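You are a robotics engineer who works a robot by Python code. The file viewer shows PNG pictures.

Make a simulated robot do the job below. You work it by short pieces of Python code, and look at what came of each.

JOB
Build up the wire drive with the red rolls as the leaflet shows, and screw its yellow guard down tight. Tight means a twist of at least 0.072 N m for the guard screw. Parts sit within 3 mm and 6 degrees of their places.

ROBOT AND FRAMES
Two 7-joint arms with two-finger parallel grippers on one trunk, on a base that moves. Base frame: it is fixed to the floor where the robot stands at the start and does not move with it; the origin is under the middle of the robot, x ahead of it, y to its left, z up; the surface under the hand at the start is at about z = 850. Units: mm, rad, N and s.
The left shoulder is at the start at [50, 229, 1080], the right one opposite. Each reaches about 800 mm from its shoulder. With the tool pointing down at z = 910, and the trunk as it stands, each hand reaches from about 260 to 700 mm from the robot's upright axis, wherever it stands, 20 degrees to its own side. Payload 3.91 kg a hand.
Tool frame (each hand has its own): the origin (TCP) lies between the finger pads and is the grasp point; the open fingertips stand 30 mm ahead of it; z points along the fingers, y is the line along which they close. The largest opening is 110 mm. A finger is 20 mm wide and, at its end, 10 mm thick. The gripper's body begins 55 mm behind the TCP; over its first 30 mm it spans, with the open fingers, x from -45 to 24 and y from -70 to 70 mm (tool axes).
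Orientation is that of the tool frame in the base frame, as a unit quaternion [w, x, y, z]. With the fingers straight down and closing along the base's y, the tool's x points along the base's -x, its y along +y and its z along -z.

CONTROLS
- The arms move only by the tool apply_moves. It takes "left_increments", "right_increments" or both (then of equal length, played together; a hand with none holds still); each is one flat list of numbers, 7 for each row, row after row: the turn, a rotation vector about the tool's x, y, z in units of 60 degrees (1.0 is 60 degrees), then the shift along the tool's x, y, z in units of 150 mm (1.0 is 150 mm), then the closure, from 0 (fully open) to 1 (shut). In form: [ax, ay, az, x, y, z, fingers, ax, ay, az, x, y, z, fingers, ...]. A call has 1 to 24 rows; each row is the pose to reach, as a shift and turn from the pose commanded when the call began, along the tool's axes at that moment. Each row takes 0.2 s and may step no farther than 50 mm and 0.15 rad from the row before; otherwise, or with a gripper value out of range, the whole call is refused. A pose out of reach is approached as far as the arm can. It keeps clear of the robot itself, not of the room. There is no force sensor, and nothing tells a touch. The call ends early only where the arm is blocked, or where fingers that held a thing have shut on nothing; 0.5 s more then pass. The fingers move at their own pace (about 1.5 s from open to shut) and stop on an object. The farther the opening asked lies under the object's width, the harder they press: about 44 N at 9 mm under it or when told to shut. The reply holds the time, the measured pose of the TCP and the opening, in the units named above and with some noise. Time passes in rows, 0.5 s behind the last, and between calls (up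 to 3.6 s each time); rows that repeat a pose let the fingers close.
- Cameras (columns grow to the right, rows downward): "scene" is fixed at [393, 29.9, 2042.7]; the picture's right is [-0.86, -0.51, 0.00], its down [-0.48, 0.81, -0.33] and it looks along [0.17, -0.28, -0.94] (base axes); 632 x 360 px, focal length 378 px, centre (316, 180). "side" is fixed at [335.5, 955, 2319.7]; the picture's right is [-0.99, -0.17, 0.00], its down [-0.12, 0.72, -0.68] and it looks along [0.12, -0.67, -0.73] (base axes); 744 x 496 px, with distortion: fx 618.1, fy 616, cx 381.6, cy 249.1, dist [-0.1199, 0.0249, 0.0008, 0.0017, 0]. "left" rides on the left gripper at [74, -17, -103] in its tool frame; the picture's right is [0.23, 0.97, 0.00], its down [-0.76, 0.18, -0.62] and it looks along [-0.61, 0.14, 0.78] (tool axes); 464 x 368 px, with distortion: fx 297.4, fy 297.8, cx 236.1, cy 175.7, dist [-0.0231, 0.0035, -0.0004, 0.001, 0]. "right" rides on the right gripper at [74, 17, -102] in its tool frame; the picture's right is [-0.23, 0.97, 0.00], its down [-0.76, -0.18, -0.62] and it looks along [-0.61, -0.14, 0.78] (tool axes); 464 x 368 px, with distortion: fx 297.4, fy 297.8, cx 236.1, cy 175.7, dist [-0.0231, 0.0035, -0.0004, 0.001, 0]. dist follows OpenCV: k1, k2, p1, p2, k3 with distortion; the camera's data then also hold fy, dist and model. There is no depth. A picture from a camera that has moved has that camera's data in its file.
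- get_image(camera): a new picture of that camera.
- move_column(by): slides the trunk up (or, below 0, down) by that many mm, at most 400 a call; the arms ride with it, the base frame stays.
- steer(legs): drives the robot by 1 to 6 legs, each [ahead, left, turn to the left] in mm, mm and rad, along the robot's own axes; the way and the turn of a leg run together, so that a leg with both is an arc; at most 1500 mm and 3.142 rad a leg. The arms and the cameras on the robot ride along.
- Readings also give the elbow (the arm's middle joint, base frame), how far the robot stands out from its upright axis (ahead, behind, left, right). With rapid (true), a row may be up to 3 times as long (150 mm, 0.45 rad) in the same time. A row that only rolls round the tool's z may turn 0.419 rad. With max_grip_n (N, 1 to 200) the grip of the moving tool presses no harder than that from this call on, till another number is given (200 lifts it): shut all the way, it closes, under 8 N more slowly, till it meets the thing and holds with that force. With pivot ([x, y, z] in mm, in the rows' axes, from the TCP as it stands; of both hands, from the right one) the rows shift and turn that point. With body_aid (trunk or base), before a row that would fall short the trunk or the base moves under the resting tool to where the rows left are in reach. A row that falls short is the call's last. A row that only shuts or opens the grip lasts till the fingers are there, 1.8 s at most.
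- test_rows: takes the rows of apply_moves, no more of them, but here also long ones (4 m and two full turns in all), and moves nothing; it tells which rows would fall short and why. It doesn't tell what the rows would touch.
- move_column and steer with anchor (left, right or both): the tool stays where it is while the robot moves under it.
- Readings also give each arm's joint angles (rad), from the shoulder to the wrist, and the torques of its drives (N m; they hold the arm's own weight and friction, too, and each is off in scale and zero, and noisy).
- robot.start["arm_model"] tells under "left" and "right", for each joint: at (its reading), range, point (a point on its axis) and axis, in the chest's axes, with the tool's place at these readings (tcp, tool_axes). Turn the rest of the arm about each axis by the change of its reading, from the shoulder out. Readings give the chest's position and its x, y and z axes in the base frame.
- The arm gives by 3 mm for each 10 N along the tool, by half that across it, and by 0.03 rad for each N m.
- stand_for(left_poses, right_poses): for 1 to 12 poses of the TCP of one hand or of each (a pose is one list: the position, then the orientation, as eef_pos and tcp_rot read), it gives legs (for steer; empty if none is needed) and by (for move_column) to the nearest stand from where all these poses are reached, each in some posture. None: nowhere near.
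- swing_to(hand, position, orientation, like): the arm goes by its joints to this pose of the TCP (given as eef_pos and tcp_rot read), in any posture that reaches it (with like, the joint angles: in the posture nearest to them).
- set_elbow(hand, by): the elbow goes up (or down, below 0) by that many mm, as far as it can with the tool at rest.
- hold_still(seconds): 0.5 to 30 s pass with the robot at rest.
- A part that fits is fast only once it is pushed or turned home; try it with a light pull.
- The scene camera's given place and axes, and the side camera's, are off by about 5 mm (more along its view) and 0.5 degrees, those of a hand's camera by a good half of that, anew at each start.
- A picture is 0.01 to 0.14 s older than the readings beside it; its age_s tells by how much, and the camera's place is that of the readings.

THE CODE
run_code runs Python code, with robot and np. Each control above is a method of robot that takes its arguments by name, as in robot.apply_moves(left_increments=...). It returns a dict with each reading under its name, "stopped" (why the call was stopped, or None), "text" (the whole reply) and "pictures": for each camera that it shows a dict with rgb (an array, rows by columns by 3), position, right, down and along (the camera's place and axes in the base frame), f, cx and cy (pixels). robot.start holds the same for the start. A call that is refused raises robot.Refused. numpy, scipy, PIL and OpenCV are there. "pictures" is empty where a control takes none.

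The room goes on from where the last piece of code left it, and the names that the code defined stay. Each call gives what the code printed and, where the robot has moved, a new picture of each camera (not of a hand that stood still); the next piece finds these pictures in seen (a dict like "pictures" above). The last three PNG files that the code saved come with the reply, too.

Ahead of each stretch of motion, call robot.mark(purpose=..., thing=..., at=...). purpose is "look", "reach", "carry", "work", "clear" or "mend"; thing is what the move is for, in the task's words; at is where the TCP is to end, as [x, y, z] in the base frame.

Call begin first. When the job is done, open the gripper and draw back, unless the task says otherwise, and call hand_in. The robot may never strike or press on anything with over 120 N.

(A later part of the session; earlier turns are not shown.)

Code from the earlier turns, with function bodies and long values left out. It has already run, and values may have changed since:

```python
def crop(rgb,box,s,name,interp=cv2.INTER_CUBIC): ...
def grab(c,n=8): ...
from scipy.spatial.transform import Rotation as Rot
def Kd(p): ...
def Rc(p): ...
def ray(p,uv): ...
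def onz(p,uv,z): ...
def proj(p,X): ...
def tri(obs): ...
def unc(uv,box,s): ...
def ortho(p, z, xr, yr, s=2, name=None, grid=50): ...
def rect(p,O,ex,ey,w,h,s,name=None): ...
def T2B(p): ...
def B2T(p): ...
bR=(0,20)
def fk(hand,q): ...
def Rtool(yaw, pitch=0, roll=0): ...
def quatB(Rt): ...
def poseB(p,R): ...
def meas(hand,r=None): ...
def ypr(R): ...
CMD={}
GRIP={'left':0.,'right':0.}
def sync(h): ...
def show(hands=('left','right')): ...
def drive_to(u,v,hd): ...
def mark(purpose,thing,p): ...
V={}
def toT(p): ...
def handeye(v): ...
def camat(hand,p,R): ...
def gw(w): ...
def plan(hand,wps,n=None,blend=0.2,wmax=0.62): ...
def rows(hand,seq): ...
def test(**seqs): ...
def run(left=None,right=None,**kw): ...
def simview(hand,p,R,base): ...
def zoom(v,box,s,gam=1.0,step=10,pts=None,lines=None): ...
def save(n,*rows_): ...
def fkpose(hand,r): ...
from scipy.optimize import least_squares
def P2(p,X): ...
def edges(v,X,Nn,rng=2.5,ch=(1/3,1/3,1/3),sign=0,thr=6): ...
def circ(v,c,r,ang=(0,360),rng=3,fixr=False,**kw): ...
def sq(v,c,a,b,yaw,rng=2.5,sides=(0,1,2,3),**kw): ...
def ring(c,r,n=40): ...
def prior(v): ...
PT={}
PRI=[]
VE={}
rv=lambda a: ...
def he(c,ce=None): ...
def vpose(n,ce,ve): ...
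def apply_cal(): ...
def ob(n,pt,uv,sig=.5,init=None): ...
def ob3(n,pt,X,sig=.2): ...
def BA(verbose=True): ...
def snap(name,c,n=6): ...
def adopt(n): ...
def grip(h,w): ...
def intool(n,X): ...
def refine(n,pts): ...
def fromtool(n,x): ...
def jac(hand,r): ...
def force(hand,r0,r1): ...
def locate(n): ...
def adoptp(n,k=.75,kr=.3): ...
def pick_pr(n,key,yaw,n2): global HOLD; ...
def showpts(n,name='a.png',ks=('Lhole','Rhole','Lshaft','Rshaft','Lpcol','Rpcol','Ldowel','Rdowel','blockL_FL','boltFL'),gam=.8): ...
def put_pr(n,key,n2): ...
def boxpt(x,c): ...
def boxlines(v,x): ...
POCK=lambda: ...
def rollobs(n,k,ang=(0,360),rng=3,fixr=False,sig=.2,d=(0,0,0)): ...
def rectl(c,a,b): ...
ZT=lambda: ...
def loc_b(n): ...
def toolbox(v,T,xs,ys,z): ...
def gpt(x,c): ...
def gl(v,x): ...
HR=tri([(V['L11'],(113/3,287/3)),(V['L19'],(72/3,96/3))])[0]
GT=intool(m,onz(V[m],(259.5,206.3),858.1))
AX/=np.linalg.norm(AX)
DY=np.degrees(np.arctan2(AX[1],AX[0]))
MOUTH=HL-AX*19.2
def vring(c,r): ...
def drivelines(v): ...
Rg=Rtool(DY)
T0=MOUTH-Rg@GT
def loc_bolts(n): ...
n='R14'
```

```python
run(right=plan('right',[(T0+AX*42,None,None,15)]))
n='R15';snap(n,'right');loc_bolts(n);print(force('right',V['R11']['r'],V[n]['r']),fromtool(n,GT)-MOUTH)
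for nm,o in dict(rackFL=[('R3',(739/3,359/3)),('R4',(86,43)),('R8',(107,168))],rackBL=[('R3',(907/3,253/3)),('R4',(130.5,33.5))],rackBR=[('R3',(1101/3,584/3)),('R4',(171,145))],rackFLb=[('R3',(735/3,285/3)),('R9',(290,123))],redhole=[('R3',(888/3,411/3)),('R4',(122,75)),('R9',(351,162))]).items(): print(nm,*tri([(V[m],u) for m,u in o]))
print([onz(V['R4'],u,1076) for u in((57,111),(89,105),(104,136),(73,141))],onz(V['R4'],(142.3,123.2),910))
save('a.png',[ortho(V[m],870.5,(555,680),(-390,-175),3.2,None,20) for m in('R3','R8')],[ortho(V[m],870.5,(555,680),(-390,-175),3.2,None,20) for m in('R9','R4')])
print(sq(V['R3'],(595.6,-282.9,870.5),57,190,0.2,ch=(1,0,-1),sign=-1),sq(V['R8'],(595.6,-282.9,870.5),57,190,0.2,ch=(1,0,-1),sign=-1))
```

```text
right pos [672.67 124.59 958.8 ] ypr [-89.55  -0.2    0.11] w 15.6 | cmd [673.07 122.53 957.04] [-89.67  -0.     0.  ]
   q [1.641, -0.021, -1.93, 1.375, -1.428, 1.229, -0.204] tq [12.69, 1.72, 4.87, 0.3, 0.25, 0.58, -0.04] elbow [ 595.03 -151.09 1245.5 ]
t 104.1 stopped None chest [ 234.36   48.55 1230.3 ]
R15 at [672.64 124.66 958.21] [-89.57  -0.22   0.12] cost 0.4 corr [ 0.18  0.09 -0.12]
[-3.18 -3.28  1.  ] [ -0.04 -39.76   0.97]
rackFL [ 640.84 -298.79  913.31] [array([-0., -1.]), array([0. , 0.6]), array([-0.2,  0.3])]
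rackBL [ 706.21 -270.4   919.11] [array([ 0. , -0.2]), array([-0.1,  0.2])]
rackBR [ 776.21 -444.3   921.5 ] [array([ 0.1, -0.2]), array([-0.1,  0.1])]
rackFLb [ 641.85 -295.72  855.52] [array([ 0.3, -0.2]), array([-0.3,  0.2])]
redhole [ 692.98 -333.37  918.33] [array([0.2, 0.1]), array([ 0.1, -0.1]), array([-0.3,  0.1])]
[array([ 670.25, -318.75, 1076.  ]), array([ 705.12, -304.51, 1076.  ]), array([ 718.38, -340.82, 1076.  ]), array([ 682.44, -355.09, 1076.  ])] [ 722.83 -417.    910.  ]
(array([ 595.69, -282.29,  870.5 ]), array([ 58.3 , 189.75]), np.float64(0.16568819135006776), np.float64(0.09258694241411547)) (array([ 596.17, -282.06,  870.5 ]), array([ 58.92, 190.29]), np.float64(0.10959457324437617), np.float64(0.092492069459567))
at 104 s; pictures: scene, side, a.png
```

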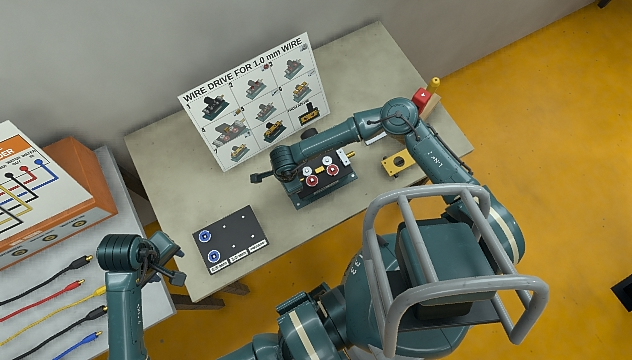

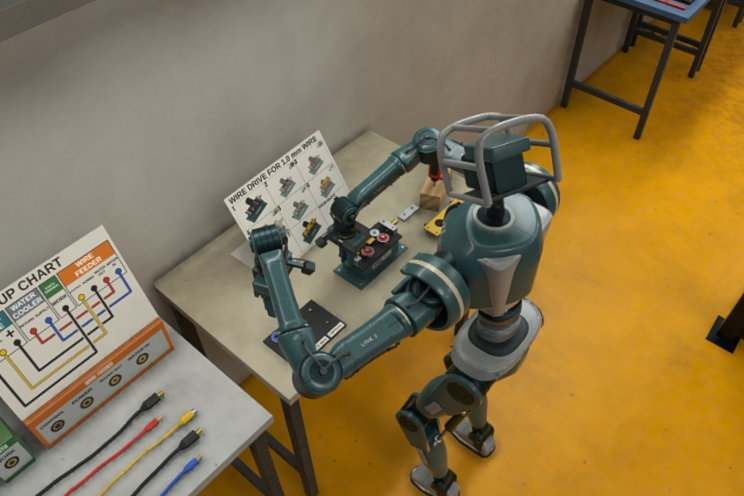

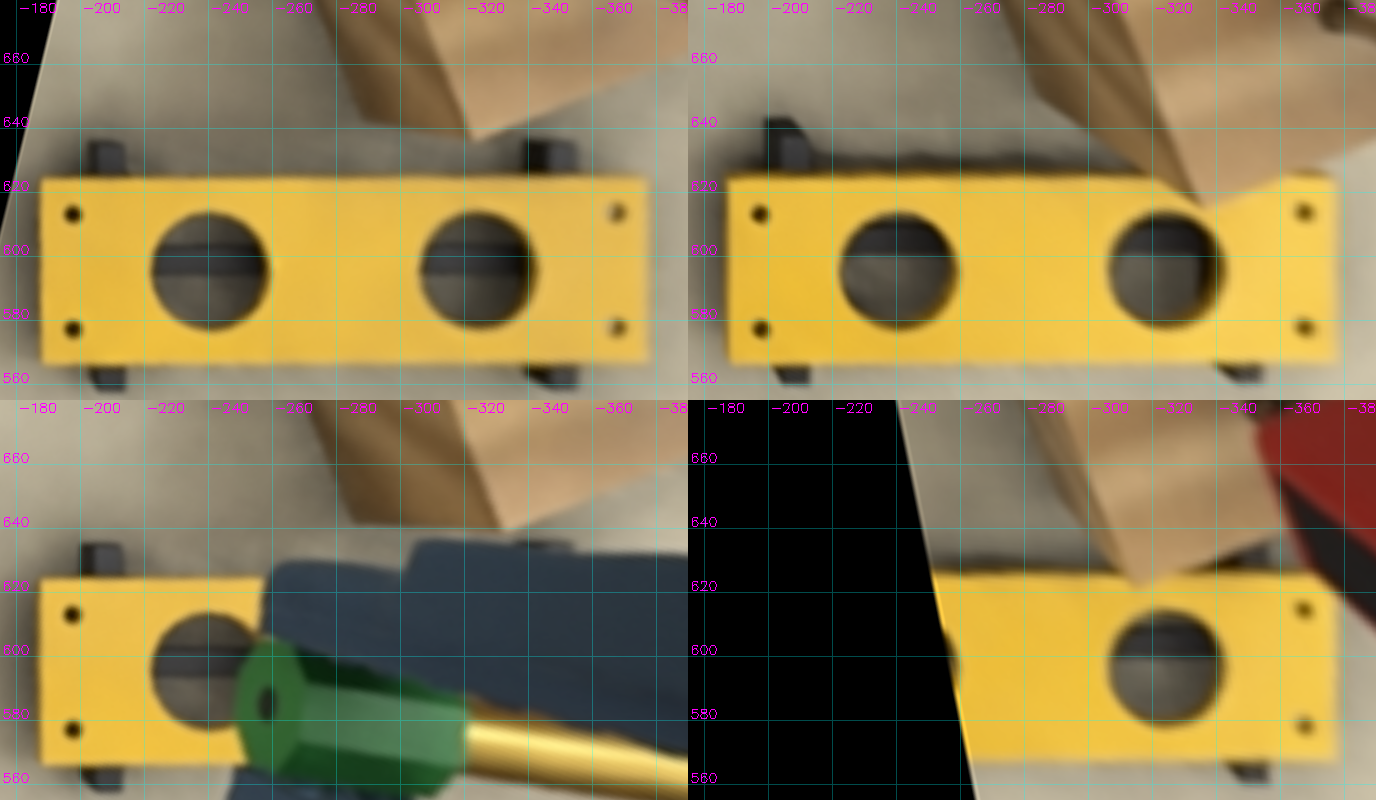

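```python
p=CMD['right'][0].copy()
mark('clear','green inlet guide',p+[0,3,55])
run(right=grip('right',30))
n='R16';snap(n,'right');loc_bolts(n)
GC=lambda: np.mean([PT[k_] for k_ in('gFL','gBL','gFR','gBR')],0)
tg=GC()+[0,10,23];Rg=Rtool(-89.85)
mark('reach','yellow guard',tg)
l=plan('right',[(p+[0,4,52],None,None,70),((660,60,1035),Rg,50,170),((600,-220,1000),None,73,220),(tg+[0,4,70],None,None,150),(tg+[0,0,35],None,None,80)])
test(right=l);run(right=l)
n='R17';snap(n,'right');snap('S4','scene');snap('D4','side')
def guardlines(v,c,yaw):
    M=Rot.from_euler('z',yaw,degrees=True).as_matrix()
    return [P2(v,ring(c+M@np.array([0,s_*42,0]),18.5)) for s_ in(1,-1)]+[P2(v,[c+M@np.array([s_*29,t,0]) for t in np.linspace(-95,80,10)]) for s_ in(1,-1)]
save('a.png',zoom(V[n],(60,0,420,240),3.5,.8,lines=guardlines(V[n],GC(),.15)))
save('b.png',[zoom(V['R16'],(180,90,300,235),5,.7),zoom(V['S4'],(278,140,363,215),8)])
```

```text
right pos [672.17 121.5  956.6 ] ypr [-89.55   0.2   -0.11] w 29.5 | cmd [673.07 122.53 957.04] [-89.67  -0.     0.  ]
   q [1.641, -0.021, -1.93, 1.37, -1.424, 1.236, -0.208] tq [12.62, 0.62, 5.53, -1.07, -0.03, -0.11, -0.08] elbow [ 595.28 -148.96 1244.8 ]
t 104.6 stopped None chest [ 234.25   48.14 1230.3 ]
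R16 at [672.77 122.64 957.56] [-89.56   0.17  -0.04] cost 0.9 corr [0.27 0.18 0.06]
right 19 rows: every row is in reach
right pos [ 594.94 -270.23  928.  ] ypr [-89.81   0.1   -0.06] w 73.2 | cmd [ 595.37 -272.82  928.32] [-89.85  -0.     0.  ]
   q [1.77, 1.25, -2.196, 2.096, -1.744, 1.166, -0.695] tq [7.61, -0.72, 5.2, 0.9, -0.19, -0.2, -0.04] elbow [ 408.01 -466.23 1241.7 ]
t 108.9 stopped None chest [ 234.03   48.13 1230.  ]
at 109 s; pictures: scene, right, side, a.png, b.png
```

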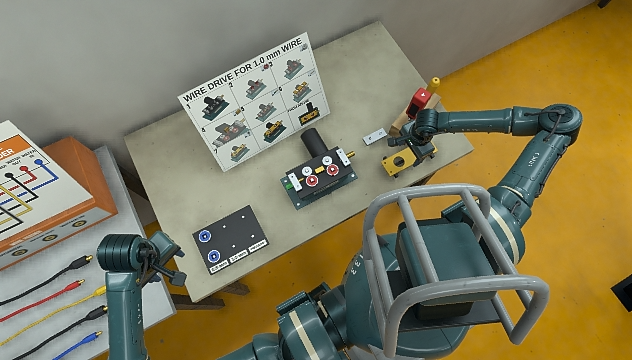

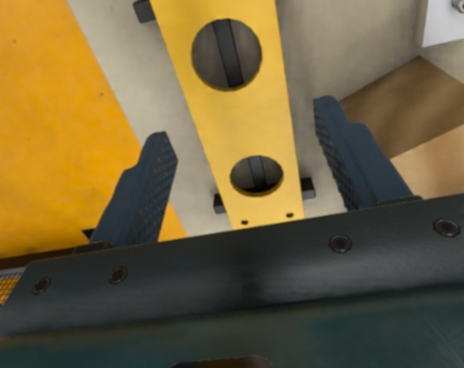

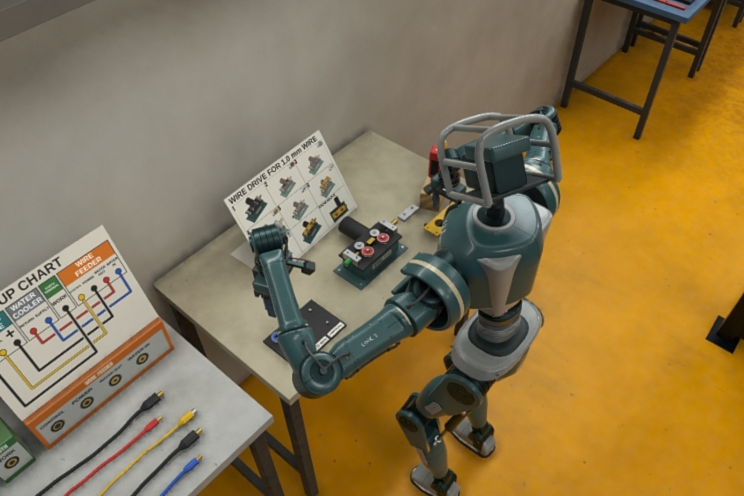

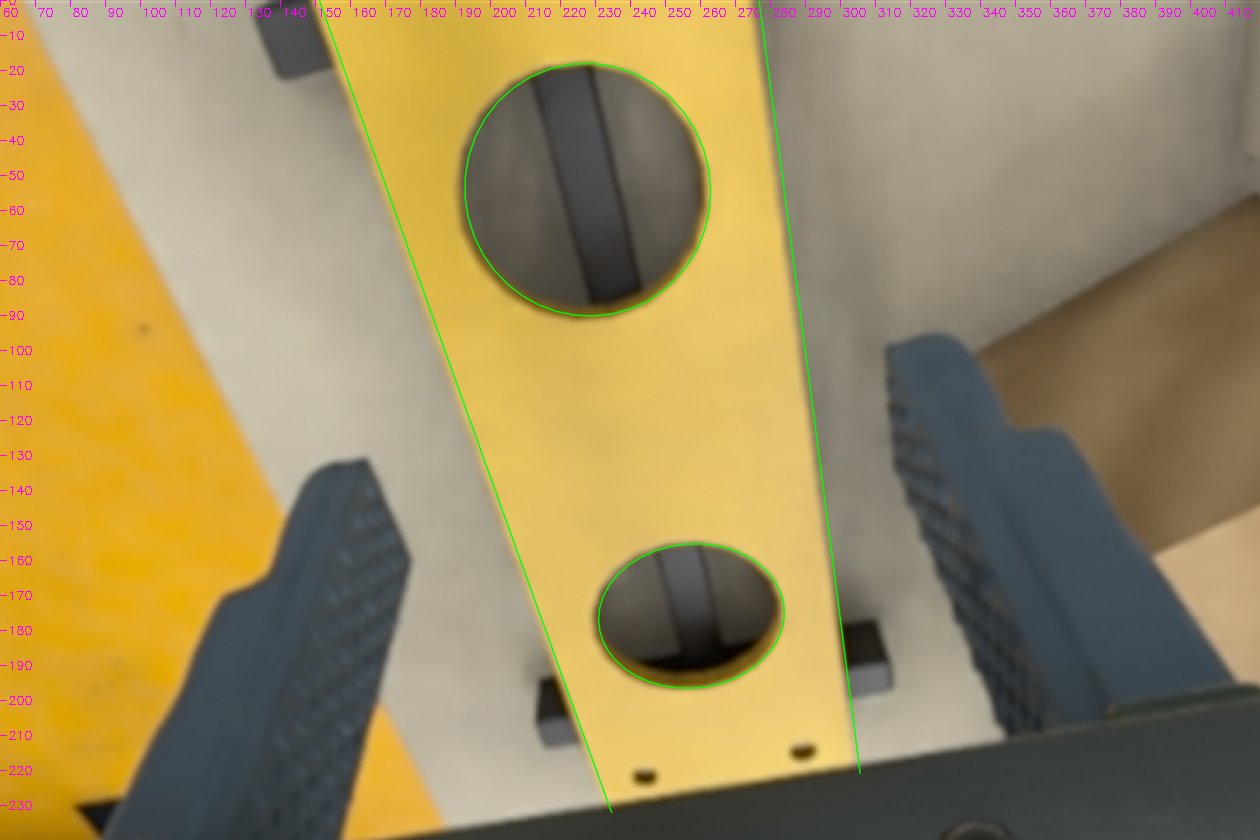

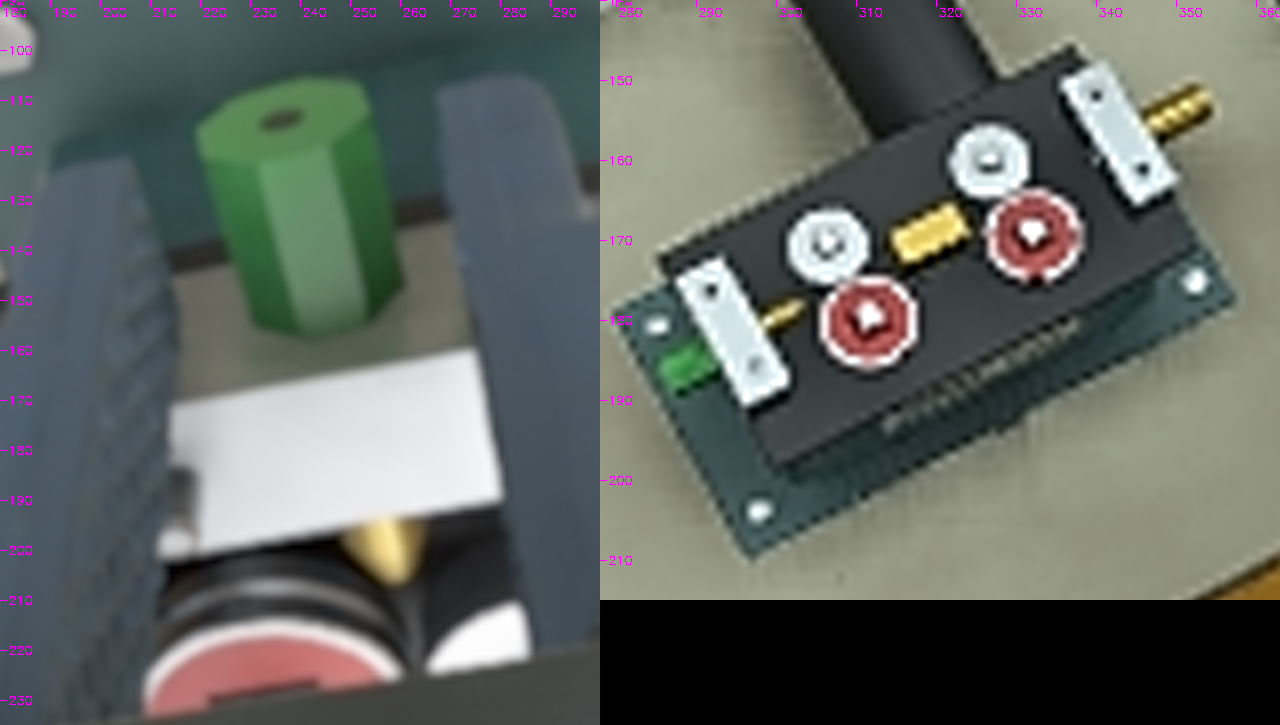

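```python
def winobs(n,c=None):
    c=GC() if c is None else c
    for k_,s_ in(('gwL',1),('gwR',-1)):
        o=circ(V[n],c+[0,42*s_,0],18.5,ang=(-10,190),ch=(1,0,0),sign=1,rng=3);print(n,k_,*o);ob3(n,k_,o[0],.25)
n='R17';winobs(n);winobs('R3')
ob(n,'gFR',(244.1,222.1),.4);ob(n,'gBR',(289.4,214.9),.4)
PRI.append(lambda p:np.r_[[p[k_][2]-p['gwL'][2] for k_ in('gwR','gFL','gBL','gFR','gBR')]]/.1)
BA(['gwL','gwR','gFL','gBL','gFR','gBR','Lhole','Rhole','Ldowel','Rdowel']);print(GC(),V[n]['T'][0])
o,d=ray(V[n],(258,192.3));print('thickness',PT['gwR'][2]-(o+d*(PT['gwR'][1]-18.5-o[1])/d[1])[2])
adoptp(n);Rg=Rtool(-89.85);tg=GC()+[0,10,23]
run(right=plan('right',[(tg+[0,0,20],Rg,None,60),(tg,None,None,50)]))
n='R18';snap(n,'right');winobs(n);locate(n)
run(right=grip('right',0),max_grip_n=35)
n='R19';snap(n,'right')
save('a.png',zoom(V[n],(60,0,420,240),3.5,.8,lines=guardlines(V[n],GC(),.15)))
```

```text
R17 gwL [ 594.32 -240.83  870.32] 18.70002105940972 0.059024672992642024 1.0
R17 gwR [ 594.63 -324.6   870.32] 18.625113586864497 0.06883315021400271 1.0
R3 gwL [ 595.29 -240.61  870.32] 18.46865421875635 0.002674552963270571 1.0
R3 gwR [ 595.56 -324.41  870.32] 18.31231124022055 0.10628052138335242 1.0
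cost 142.6 dof 373 bad {}
left [ 0.1  -0.49 -0.73 -0.12 -0.02  0.38] [0.25 0.2  0.4  0.06 0.08 0.05]
right [ 2.34 -1.56 -0.78  0.06  0.23 -0.21] [0.28 0.24 0.42 0.07 0.07 0.07]
scene [-2.56 -1.83 -7.19  0.05 -0.33  0.04] [3.63 3.4  1.95 0.16 0.18 0.08]
side [-3.46 -4.11  2.54 -0.22 -0.1  -0.01] [4.69 3.83 5.31 0.15 0.18 0.09]
finger [ 9.69 29.98  0.86]
Ldowel [655.34 102.54 951.89] [0.32 0.31 0.63]
Lhole [691.34 102.62 943.52] [0.18 0.19 0.42]
Rdowel [692.4  -67.11 951.88] [0.54 0.39 0.64]
Rhole [656.32 -67.48 943.52] [0.21 0.2  0.43]
gBL [ 612.68 -197.67  870.18] [0.38 0.44 0.89]
gBR [ 613.36 -368.04  870.18] [0.44 0.78 0.89]
gFL [ 576.77 -197.91  870.18] [0.42 0.45 0.89]
gFR [ 577.19 -368.13  870.18] [0.48 0.79 0.89]
gwL [ 594.83 -240.78  870.18] [0.37 0.42 0.89]
gwR [ 595.11 -324.65  870.18] [0.41 0.66 0.89]
[ 595.   -282.94  870.18] [ 595.65 -270.26  928.41]
thickness 4.462140847303544
right pos [ 594.55 -272.9   894.  ] ypr [-89.81   0.1   -0.06] w 73.2 | cmd [ 595.   -272.94  893.18] [-89.85  -0.     0.  ]
   q [1.604, 1.23, -2.133, 2.046, -1.82, 1.101, -0.686] tq [7.35, 0.08, 5.11, 1.18, -0.18, -0.2, -0.05] elbow [ 414.38 -465.59 1224.2 ]
t 110.5 stopped None chest [ 234.08   48.04 1230.8 ]
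R18 gwL [ 595.01 -240.4   870.18] 18.788408920273188 0.07264085892619399 1.0
R18 gwR [ 595.23 -324.36  870.18] 18.70878786870945 0.0670897273645199 1.0
R18 at [ 594.43 -273.01  892.93] [-89.87   0.1   -0.04] cost 0.6 corr [-0.16 -0.37 -0.04]
right pos [ 594.49 -272.59  894.  ] ypr [-89.81   0.1   -0.06] w 57.4 | cmd [ 595.   -272.94  893.18] [-89.85  -0.     0.  ]
   q [1.606, 1.232, -2.131, 2.046, -1.82, 1.103, -0.686] tq [7.48, 0.62, 5.23, 1.24, -0.21, -0.28, -0.08] elbow [ 412.11 -467.64 1224.8 ]
t 111.5 stopped None chest [ 234.03   48.13 1230.8 ]
at 112 s; pictures: scene, right, side, a.png
```

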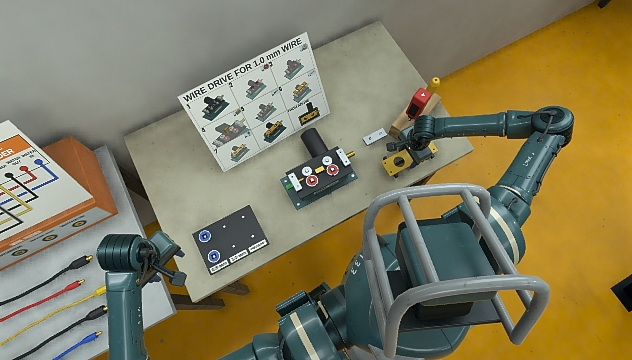

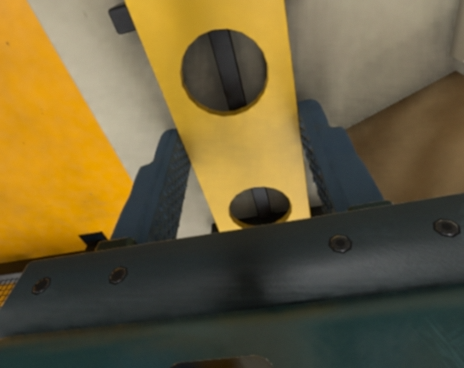

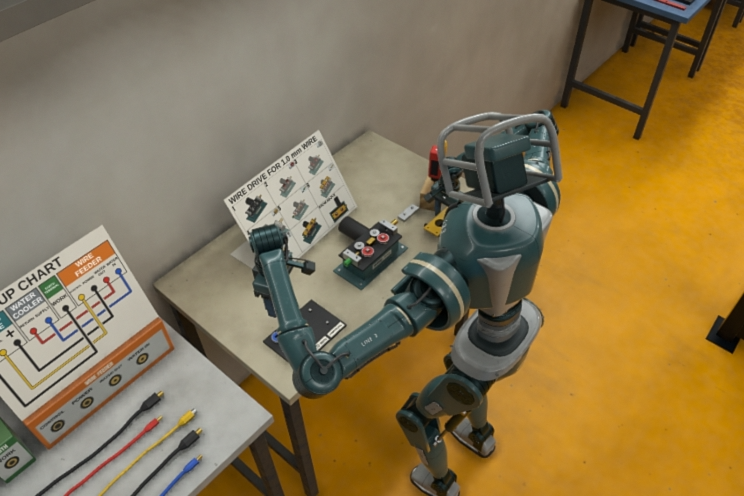

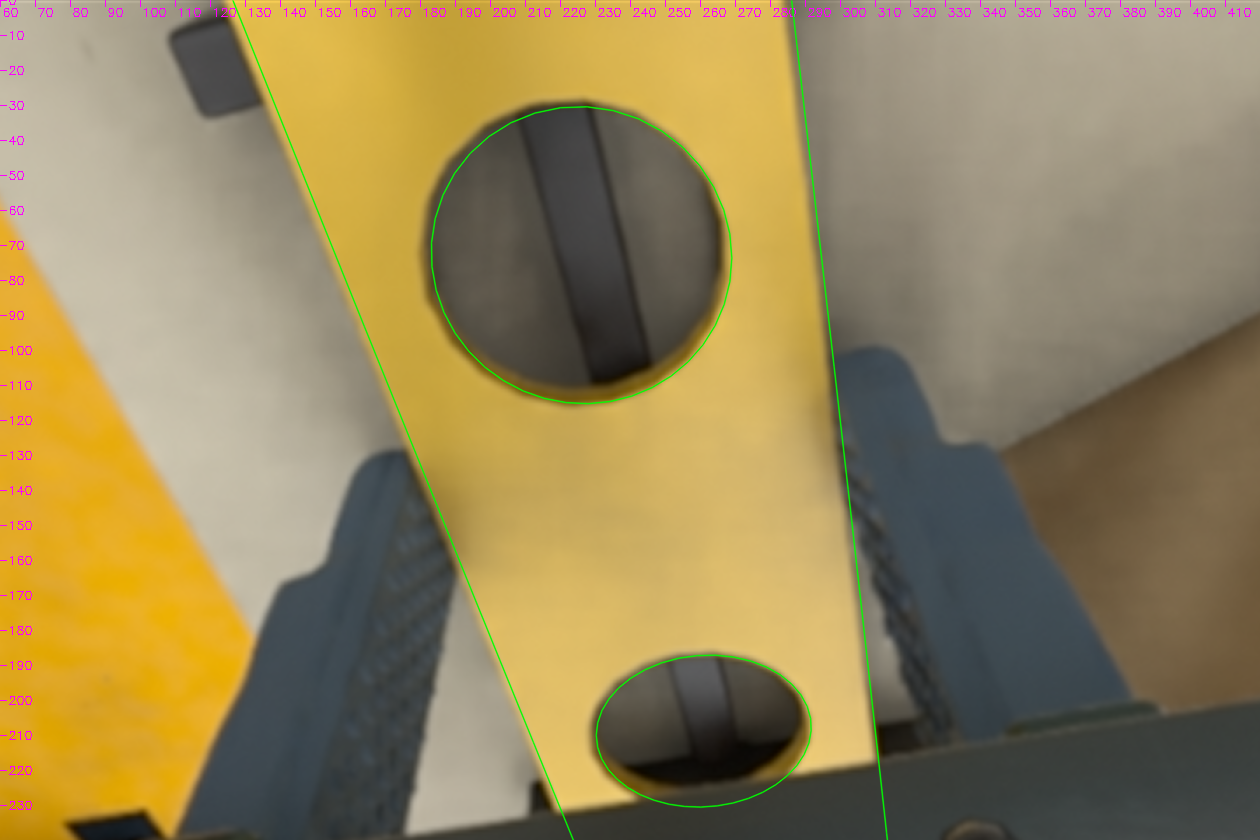

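```python
def guard_in_hand(n,x0=None):
    c=dict(camat('right',(0,0,0),np.eye(3)),rgb=V[n]['rgb'])
    x=np.array([-10,0,22.8,0,0,0,18.75,29.1]) if x0 is None else x0.copy()
    def model(x):
        X=[];N=[]
        for s_,A in((1,np.arange(-100,101,6)),(-1,np.arange(-90,91,8))):
            for a in np.radians(A): m=np.array([np.cos(a),np.sin(a),0]);X.append([42*s_,0,0]+x[6]*m);N.append(m)
        for s_ in(1,-1):
            for t in np.r_[np.arange(-50,-10,4),np.arange(25,68,3)]: X.append(np.array([t,s_*x[7],0]));N.append(np.array([0,-s_,0.]))
        M=rv(x[3:6]);return np.array(X)@M.T+x[:3],np.array(N)@M.T
    for it in range(3):
        X,N=model(x);e,ok=edges(c,X,N,3 if it==0 else 1.5,ch=(1,0,0),sign=1);a=P2(c,X);nn=P2(c,X+.1*N)-a
        tt=P2(c,X+.1*np.cross(N,[0,0,1.]))-a;nn=np.stack([-tt[:,1],tt[:,0]],1);nn/=np.linalg.norm(nn,axis=1)[:,None]
        s=least_squares(lambda x:np.r_[((P2(c,model(x)[0])-e)*nn).sum(1)[ok]/.3,(x[2]-22.8)/.1,x[3]/.1],x,loss='soft_l1');x=s.x
    return x
GH=guard_in_hand('R19');print(GH,guard_in_hand('R18'))
adoptp('R18');p=CMD['right'][0];Rg=Rtool(DY)
DC=lambda:(PT['Lhole']+PT['Rhole'])/2
tg=DC()+[0,0,4+22]-Rg@GH[:3]
mark('carry','yellow guard',DC()+[0,0,4]-Rg@GH[:3])
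l=plan('right',[(p+[0,0,35],None,None,60),((600,-245,1010),None,None,140),((650,-120,1035),Rg,None,180),(tg+[0,-2,35],None,None,160),(tg,None,None,60)])
test(right=l);run(right=l)
n='R20';snap(n,'right');GH=guard_in_hand(n);print(GH)
showpts(n,ks=('Lshaft','Rshaft','rL','rR','pR','Lpcol','baseFL','boltFL'))
```

```text
[-9.5   0.06 23.05  0.01  0.28 -0.02 18.67 28.81] [-9.73  0.54 22.81 -0.   -0.02 -0.03 18.79 28.91]
right 20 rows: every row is in reach
right pos [673.21  27.1  992.5 ] ypr [-89.81   0.1   -0.06] w 57.3 | cmd [673.71  27.07 992.58] [-89.67  -0.     0.  ]
   q [1.682, 0.307, -1.859, 1.66, -1.484, 1.311, -0.232] tq [13.1, 0.35, 6.35, -0.64, -0.18, -0.21, -0.07] elbow [ 586.24 -252.83 1258.5 ]
t 115.9 stopped None chest [ 233.9    46.19 1230.5 ]
[-9.46  0.09 22.78  0.03  0.4  -0.01 18.64 28.82]
at 116 s; pictures: scene, right, side, a.png
```

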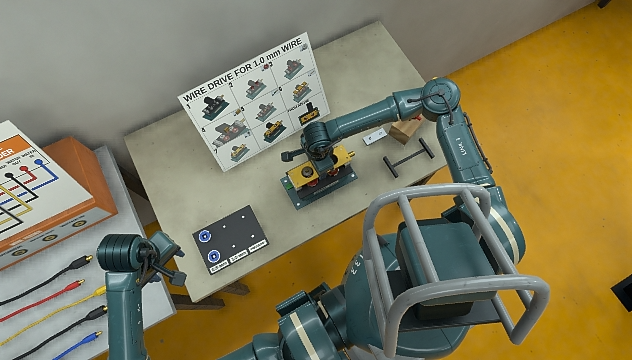

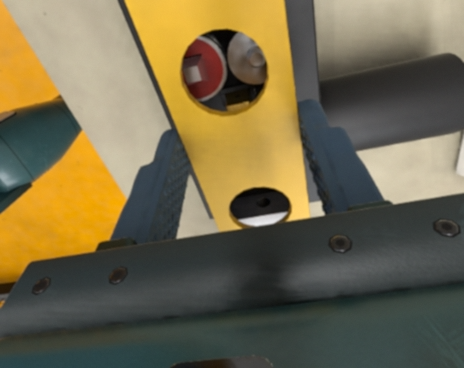

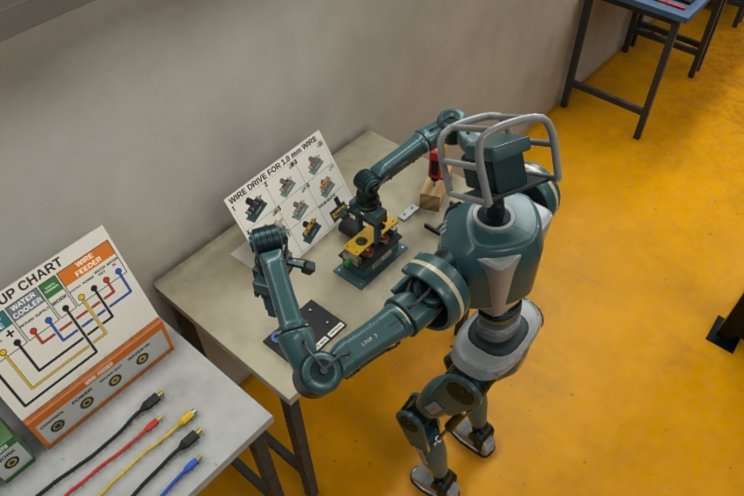

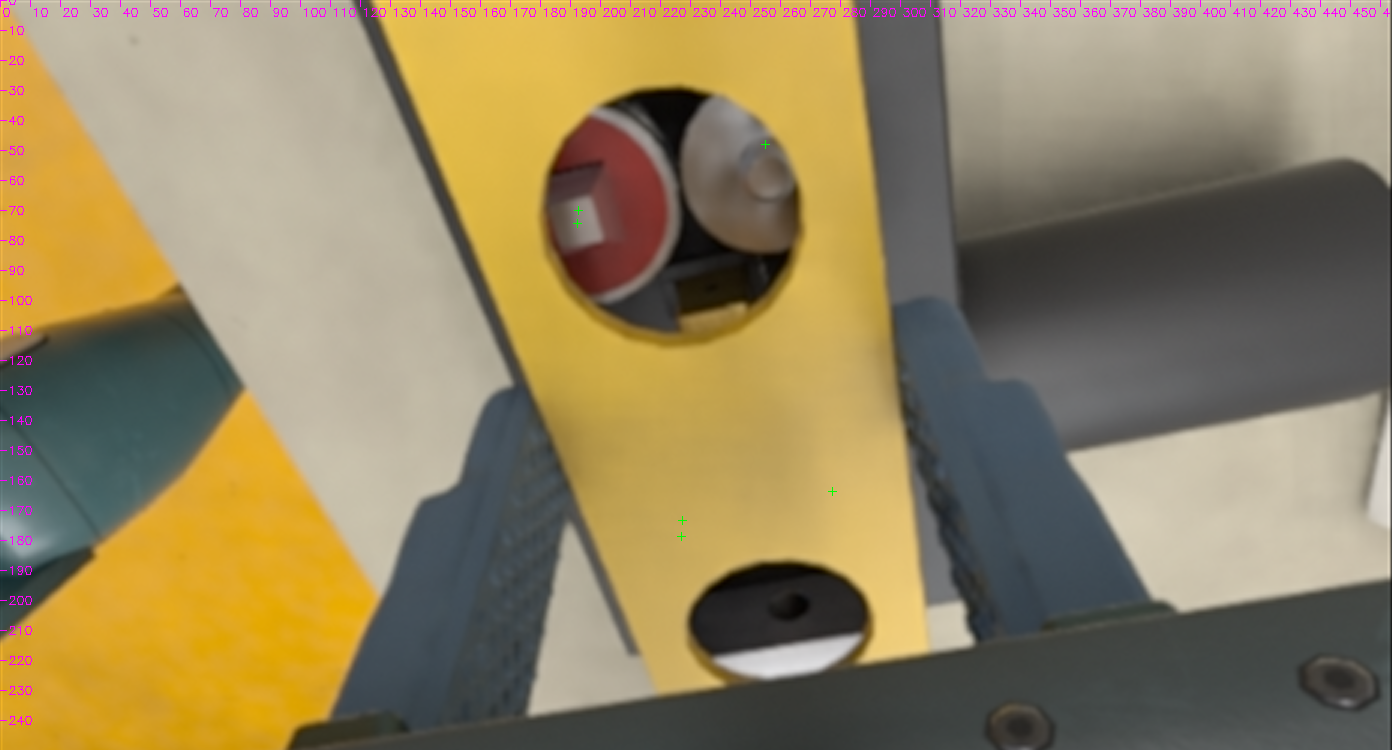

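```python
for m,uv in(('L11',(113/3,287/3)),('L19',(72/3,96/3))): ob(m,'Rbore',uv,.4)
def loc_g(n):
    o=sq(V[n],PT['Lshaft'],8,8,0.3,sign=-1,rng=2.5,thr=3);print(o);ob3(n,'Lshaft',o[0],.25)
    v=V[n];c=PT.get('Rbore',HR);t=np.radians(np.arange(0,360,12));N=np.stack([np.cos(t),0*t,np.sin(t)],1)
    e,ok=edges(v,c+4.7*N,N,2.5,sign=1,thr=1.5);X=np.array([(lambda o,d:o+d*(c[1]-o[1])/d[1])(*ray(v,q)) for q in e[ok]])
    s=least_squares(lambda x:np.hypot(X[:,0]-x[0],X[:,2]-x[1])-x[2],[c[0],c[2],4.7],loss='cauchy',f_scale=.2);print('bore',s.x,ok.mean());ob3(n,'Rbore',(s.x[0],c[1],s.x[1]),.4)
def gerr(n):
    M=Rot.from_euler('z',DY+90,degrees=True).as_matrix();out=[]
    for s_ in(1,-1):
        h=fromtool(n,GH[:3]+rv(GH[3:6])@np.array([85*s_,-18*s_,4]));out.append(h-(DC()+M@np.array([-18*s_,85*s_,0])))
    print('hole - dowel foot: left',out[0],'right',out[1]);return np.array(out)
n='R20';loc_g(n);BA(['Lhole','Rhole','Ldowel','Rdowel','Rbore','Lshaft']);print(VE[n],ypr(V[n]['T'][1]))
d=PT['Lhole']-PT['Rhole'];print('yaw by holes',np.degrees(np.arctan2(36,170)-np.arctan2(d[0],d[1])),'by shafts',-np.degrees(np.arctan2(*(PT['Lshaft']-PT['Rshaft'])[:2])))
e=gerr(n)
M=Rot.from_euler('z',DY+90,degrees=True).as_matrix()
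dl=lambda v,s_:[P2(v,ring(DC()+M@np.array([-18*s_,85*s_,z]),r)) for z,r in((0,2.4),(8,2.4),(10,1.2))]
save('a.png',[zoom(V['L20'],(355,88,395,128),14,1,lines=dl(V['L20'],1)),zoom(V['L16'],(107,115,147,155),14,1,lines=dl(V['L16'],-1))],[zoom(V['L20'],(355,88,395,128),14,1),zoom(V['L16'],(107,115,147,155),14,1)])
```

```text
(array([654.53,  53.63, 941.8 ]), array([7.82, 8.18]), np.float64(-0.43955446137711673), np.float64(0.0469172392272883))
bore [673.74 929.85   4.89] 1.0
cost 143.6 dof 382 bad {}
left [ 0.1  -0.49 -0.73 -0.12 -0.02  0.38] [0.24 0.2  0.39 0.06 0.08 0.05]
right [ 2.32 -1.58 -0.79  0.06  0.22 -0.21] [0.26 0.23 0.42 0.07 0.07 0.06]
scene [-2.67 -2.   -7.31  0.05 -0.32  0.03] [3.63 3.38 1.94 0.15 0.18 0.08]
side [-3.52 -4.23  2.46 -0.22 -0.1  -0.01] [4.68 3.82 5.31 0.14 0.18 0.09]
finger [ 9.69 29.98  0.86]
Ldowel [655.33 102.54 951.89] [0.32 0.31 0.62]
Lhole [691.32 102.61 943.52] [0.18 0.18 0.41]
Lshaft [654.72  53.59 941.8 ] [0.15 0.15 0.4 ]
Rbore [674.   -56.81 930.18] [0.31 0.44 0.74]
Rdowel [692.37 -67.1  951.88] [0.54 0.39 0.63]
Rhole [656.31 -67.46 943.52] [0.2  0.19 0.42]
[ 0.18 -0.03  0.04 -0.   -0.    0.  ] [-89.77   0.13  -0.03]
yaw by holes 0.32299123643898126 by shafts 0.333835760277771
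hole - dowel foot: left [ 0.62 -0.8  22.  ] right [ 0.36 -0.86 21.15]
at 116 s; pictures: a.png
```

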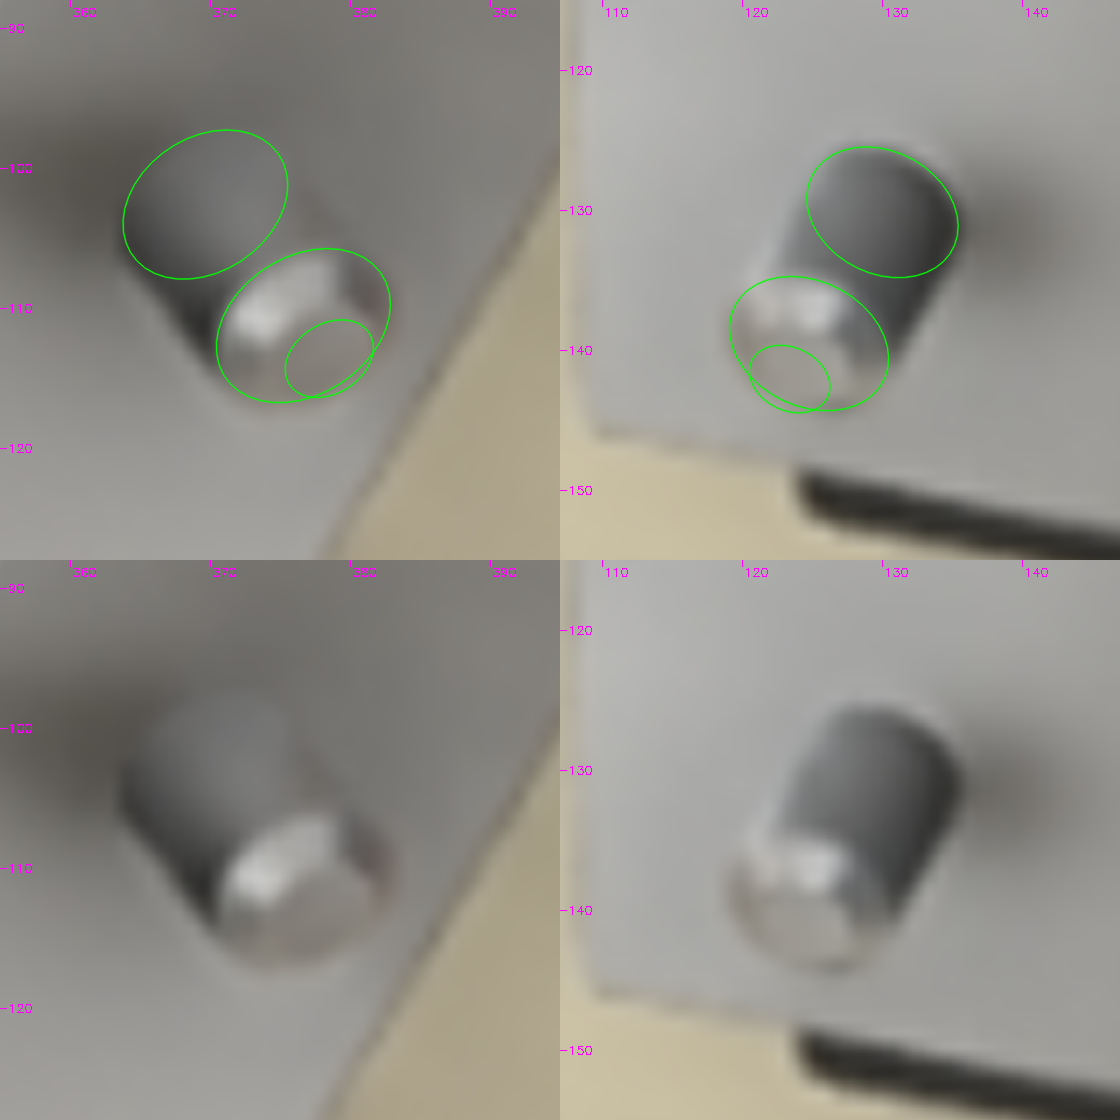

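```python
p=CMD['right'][0]+[-.4,.65,-10.3]
run(right=plan('right',[(p,None,None,20)]))
n='R21';snap(n,'right');loc_g(n);locate(n);e=gerr(n);m=e.mean(0)
if np.abs(e[:,:2]).max()<.9:
    p=CMD['right'][0]-[.6*m[0],.6*m[1],0]
    run(right=plan('right',[(p+[0,0,-1.5],None,None,10),(p+[0,0,-m[2]-2.5],None,None,14)]))
    n='R22';snap(n,'right');print(guard_in_hand(n));o=sq(V[n],PT['Lshaft'],8,8,0.3,sign=-1,rng=2.5,thr=3);print(o);ob3(n,'Lshaft',o[0],.25);locate(n);gerr(n);print(force('right',V['R21']['r'],V[n]['r']))
showpts(n,ks=('Lshaft','Rshaft','rL','rR','pR','Lpcol'))
```

```text
right pos [673.18  26.97 983.8 ] ypr [-89.81   0.1   -0.06] w 57.3 | cmd [673.31  27.72 982.28] [-89.67  -0.     0.  ]
   q [1.667, 0.302, -1.869, 1.656, -1.497, 1.299, -0.227] tq [13.18, 0.43, 6.39, -0.24, -0.17, -0.23, -0.05] elbow [ 588.09 -249.87 1256.2 ]
t 117.1 stopped None chest [ 233.9    46.19 1230.5 ]
(array([654.09,  53.4 , 941.8 ]), array([8.  , 8.21]), np.float64(1.2906644592531789), np.float64(0.04149194506165044))
bore [673.34 930.93   4.85] 1.0
R21 at [673.74  26.59 983.42] [-89.85   0.11  -0.1 ] cost 1.9 corr [ 0.53  0.06 -0.42]
hole - dowel foot: left [ 0.24 -0.41 13.61] right [-0.25 -0.51 12.66]
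right pos [672.61  27.33 972.2 ] ypr [-89.81   0.1   -0.06] w 57.3 | cmd [673.32  28.   966.65] [-89.67  -0.     0.  ]
   q [1.644, 0.297, -1.881, 1.646, -1.518, 1.279, -0.227] tq [10.97, 0.64, 4.54, -0.19, -0.22, -0.48, -0.09] elbow [ 590.37 -247.24 1250.5 ]
t 118.8 stopped None chest [ 233.97   45.88 1230.9 ]
[-9.56  0.12 22.97  0.    0.51 -0.04 18.75 28.88]
(array([654.37,  53.88, 941.8 ]), array([8.  , 7.71]), np.float64(-0.42788940333758085), np.float64(0.05177211034876006))
R22 at [673.29  26.68 971.21] [-89.83   0.13  -0.03] cost 0.6 corr [ 0.34 -0.28  0.02]
hole - dowel foot: left [-0.21 -0.34  1.34] right [-0.62 -0.43  0.52]
[ 0.75  0.69 -6.41]
at 119 s; pictures: scene, right, side, a.png
```

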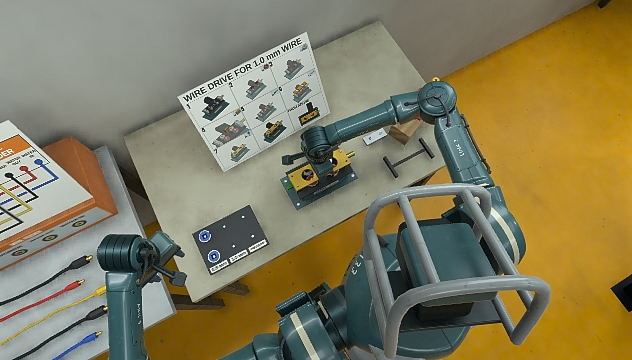

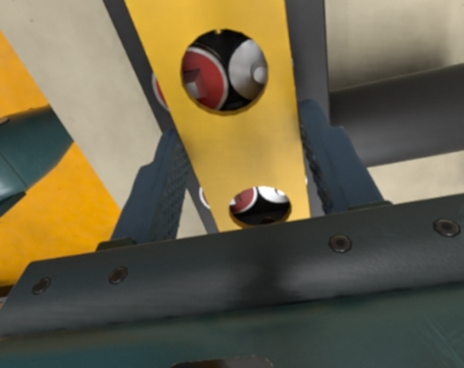

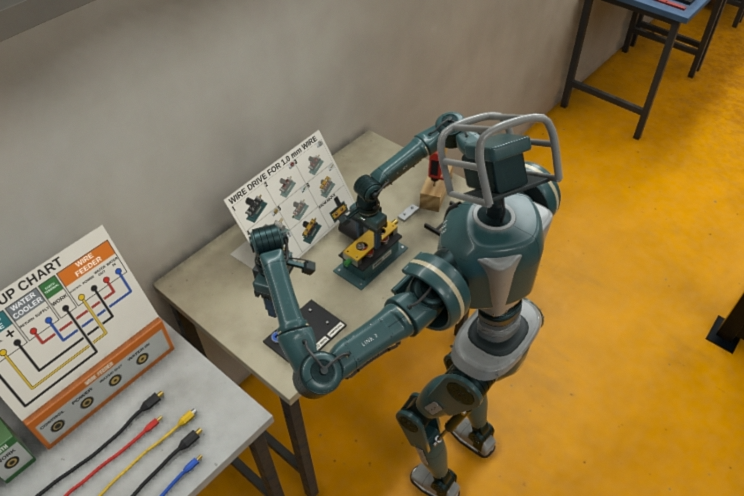

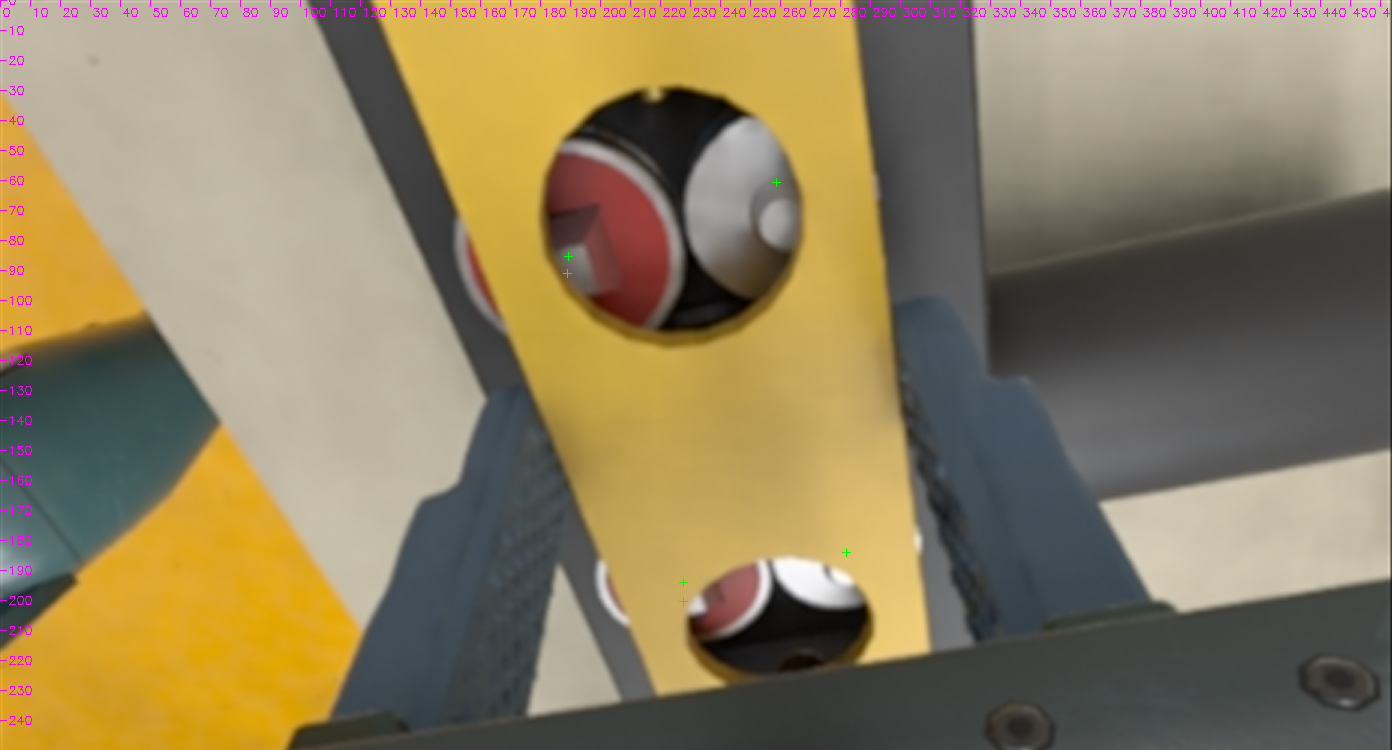

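```python
ob('L5','scrA',(21.3,68.7),.4);ob('R1','scrA',(156.3,27.6),.4);ob('R1','scrB',(118.8,38.2),.4)
BA(['scrA','scrB'])
p=CMD['right'][0].copy();p[2]=970
mark('clear','yellow guard',p+[0,0,35])
run(right=[(p,CMD['right'][1],GRIP['right']),(p,CMD['right'][1],gw(70))])
t=PT['scrA'];mark('reach','first guard screw',t+[0,0,25.5])
l=plan('right',[(p+[0,0,35],None,None,70),((685,-30,1020),Rtool(-90),60,170),((710,-175,1005),None,26,170),((t[0],t[1],970),None,24,130),((t[0],t[1],925),None,None,80)])
test(right=l);run(right=l)
n='R23';snap(n,'right');snap('S5','scene');snap('D5','side')
save('a.png',zoom(V[n],(170,50,320,200),6,1.0,pts=[P2(V[n],PT[k_])[0] for k_ in('scrA','scrB')]))
save('b.png',[zoom(V['S5'],(278,70,448,215),5),zoom(V['D5'],(328,120,478,295),4)])
```

```text
cost 146.7 dof 388 bad {}
left [ 0.13 -0.48 -0.74 -0.12 -0.01  0.38] [0.24 0.19 0.38 0.06 0.08 0.04]
right [ 2.28 -1.55 -0.76  0.06  0.22 -0.22] [0.25 0.22 0.41 0.07 0.07 0.06]
scene [-2.69 -1.96 -7.31  0.05 -0.32  0.03] [3.62 3.37 1.94 0.15 0.18 0.08]
side [-3.58 -4.22  2.45 -0.22 -0.09 -0.01] [4.68 3.81 5.3  0.14 0.18 0.09]
finger [ 9.69 29.98  0.86]
scrA [ 714.19 -201.05  871.54] [0.75 0.97 1.9 ]
scrB [ 715.4  -242.79  865.67] [0.44 0.73 2.13]
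right pos [672.76  26.49 971.8 ] ypr [-89.81   0.1   -0.06] w 70.1 | cmd [673.32  28.   970.  ] [-89.67  -0.     0.  ]
   q [1.644, 0.297, -1.883, 1.648, -1.52, 1.279, -0.223] tq [12.68, 0.46, 5.96, -0.05, -0.16, -0.22, -0.06] elbow [ 590.37 -247.24 1250.5 ]
t 119.5 stopped None chest [ 233.15   46.67 1230.3 ]
right 16 rows: every row is in reach
right pos [ 713.06 -202.77  925.8 ] ypr [-89.81  -0.16  -0.04] w 25.5 | cmd [ 714.19 -201.05  925.  ] [-90.  -0.   0.]
   q [1.592, 0.843, -1.967, 1.662, -1.592, 1.19, -0.738] tq [11.92, 0.19, 5.92, 0.11, -0.18, -0.23, -0.04] elbow [ 512.71 -396.74 1226.8 ]
t 123.0 stopped None chest [ 233.15   46.67 1230.1 ]
at 123 s; pictures: scene, right, side, a.png, b.png
```

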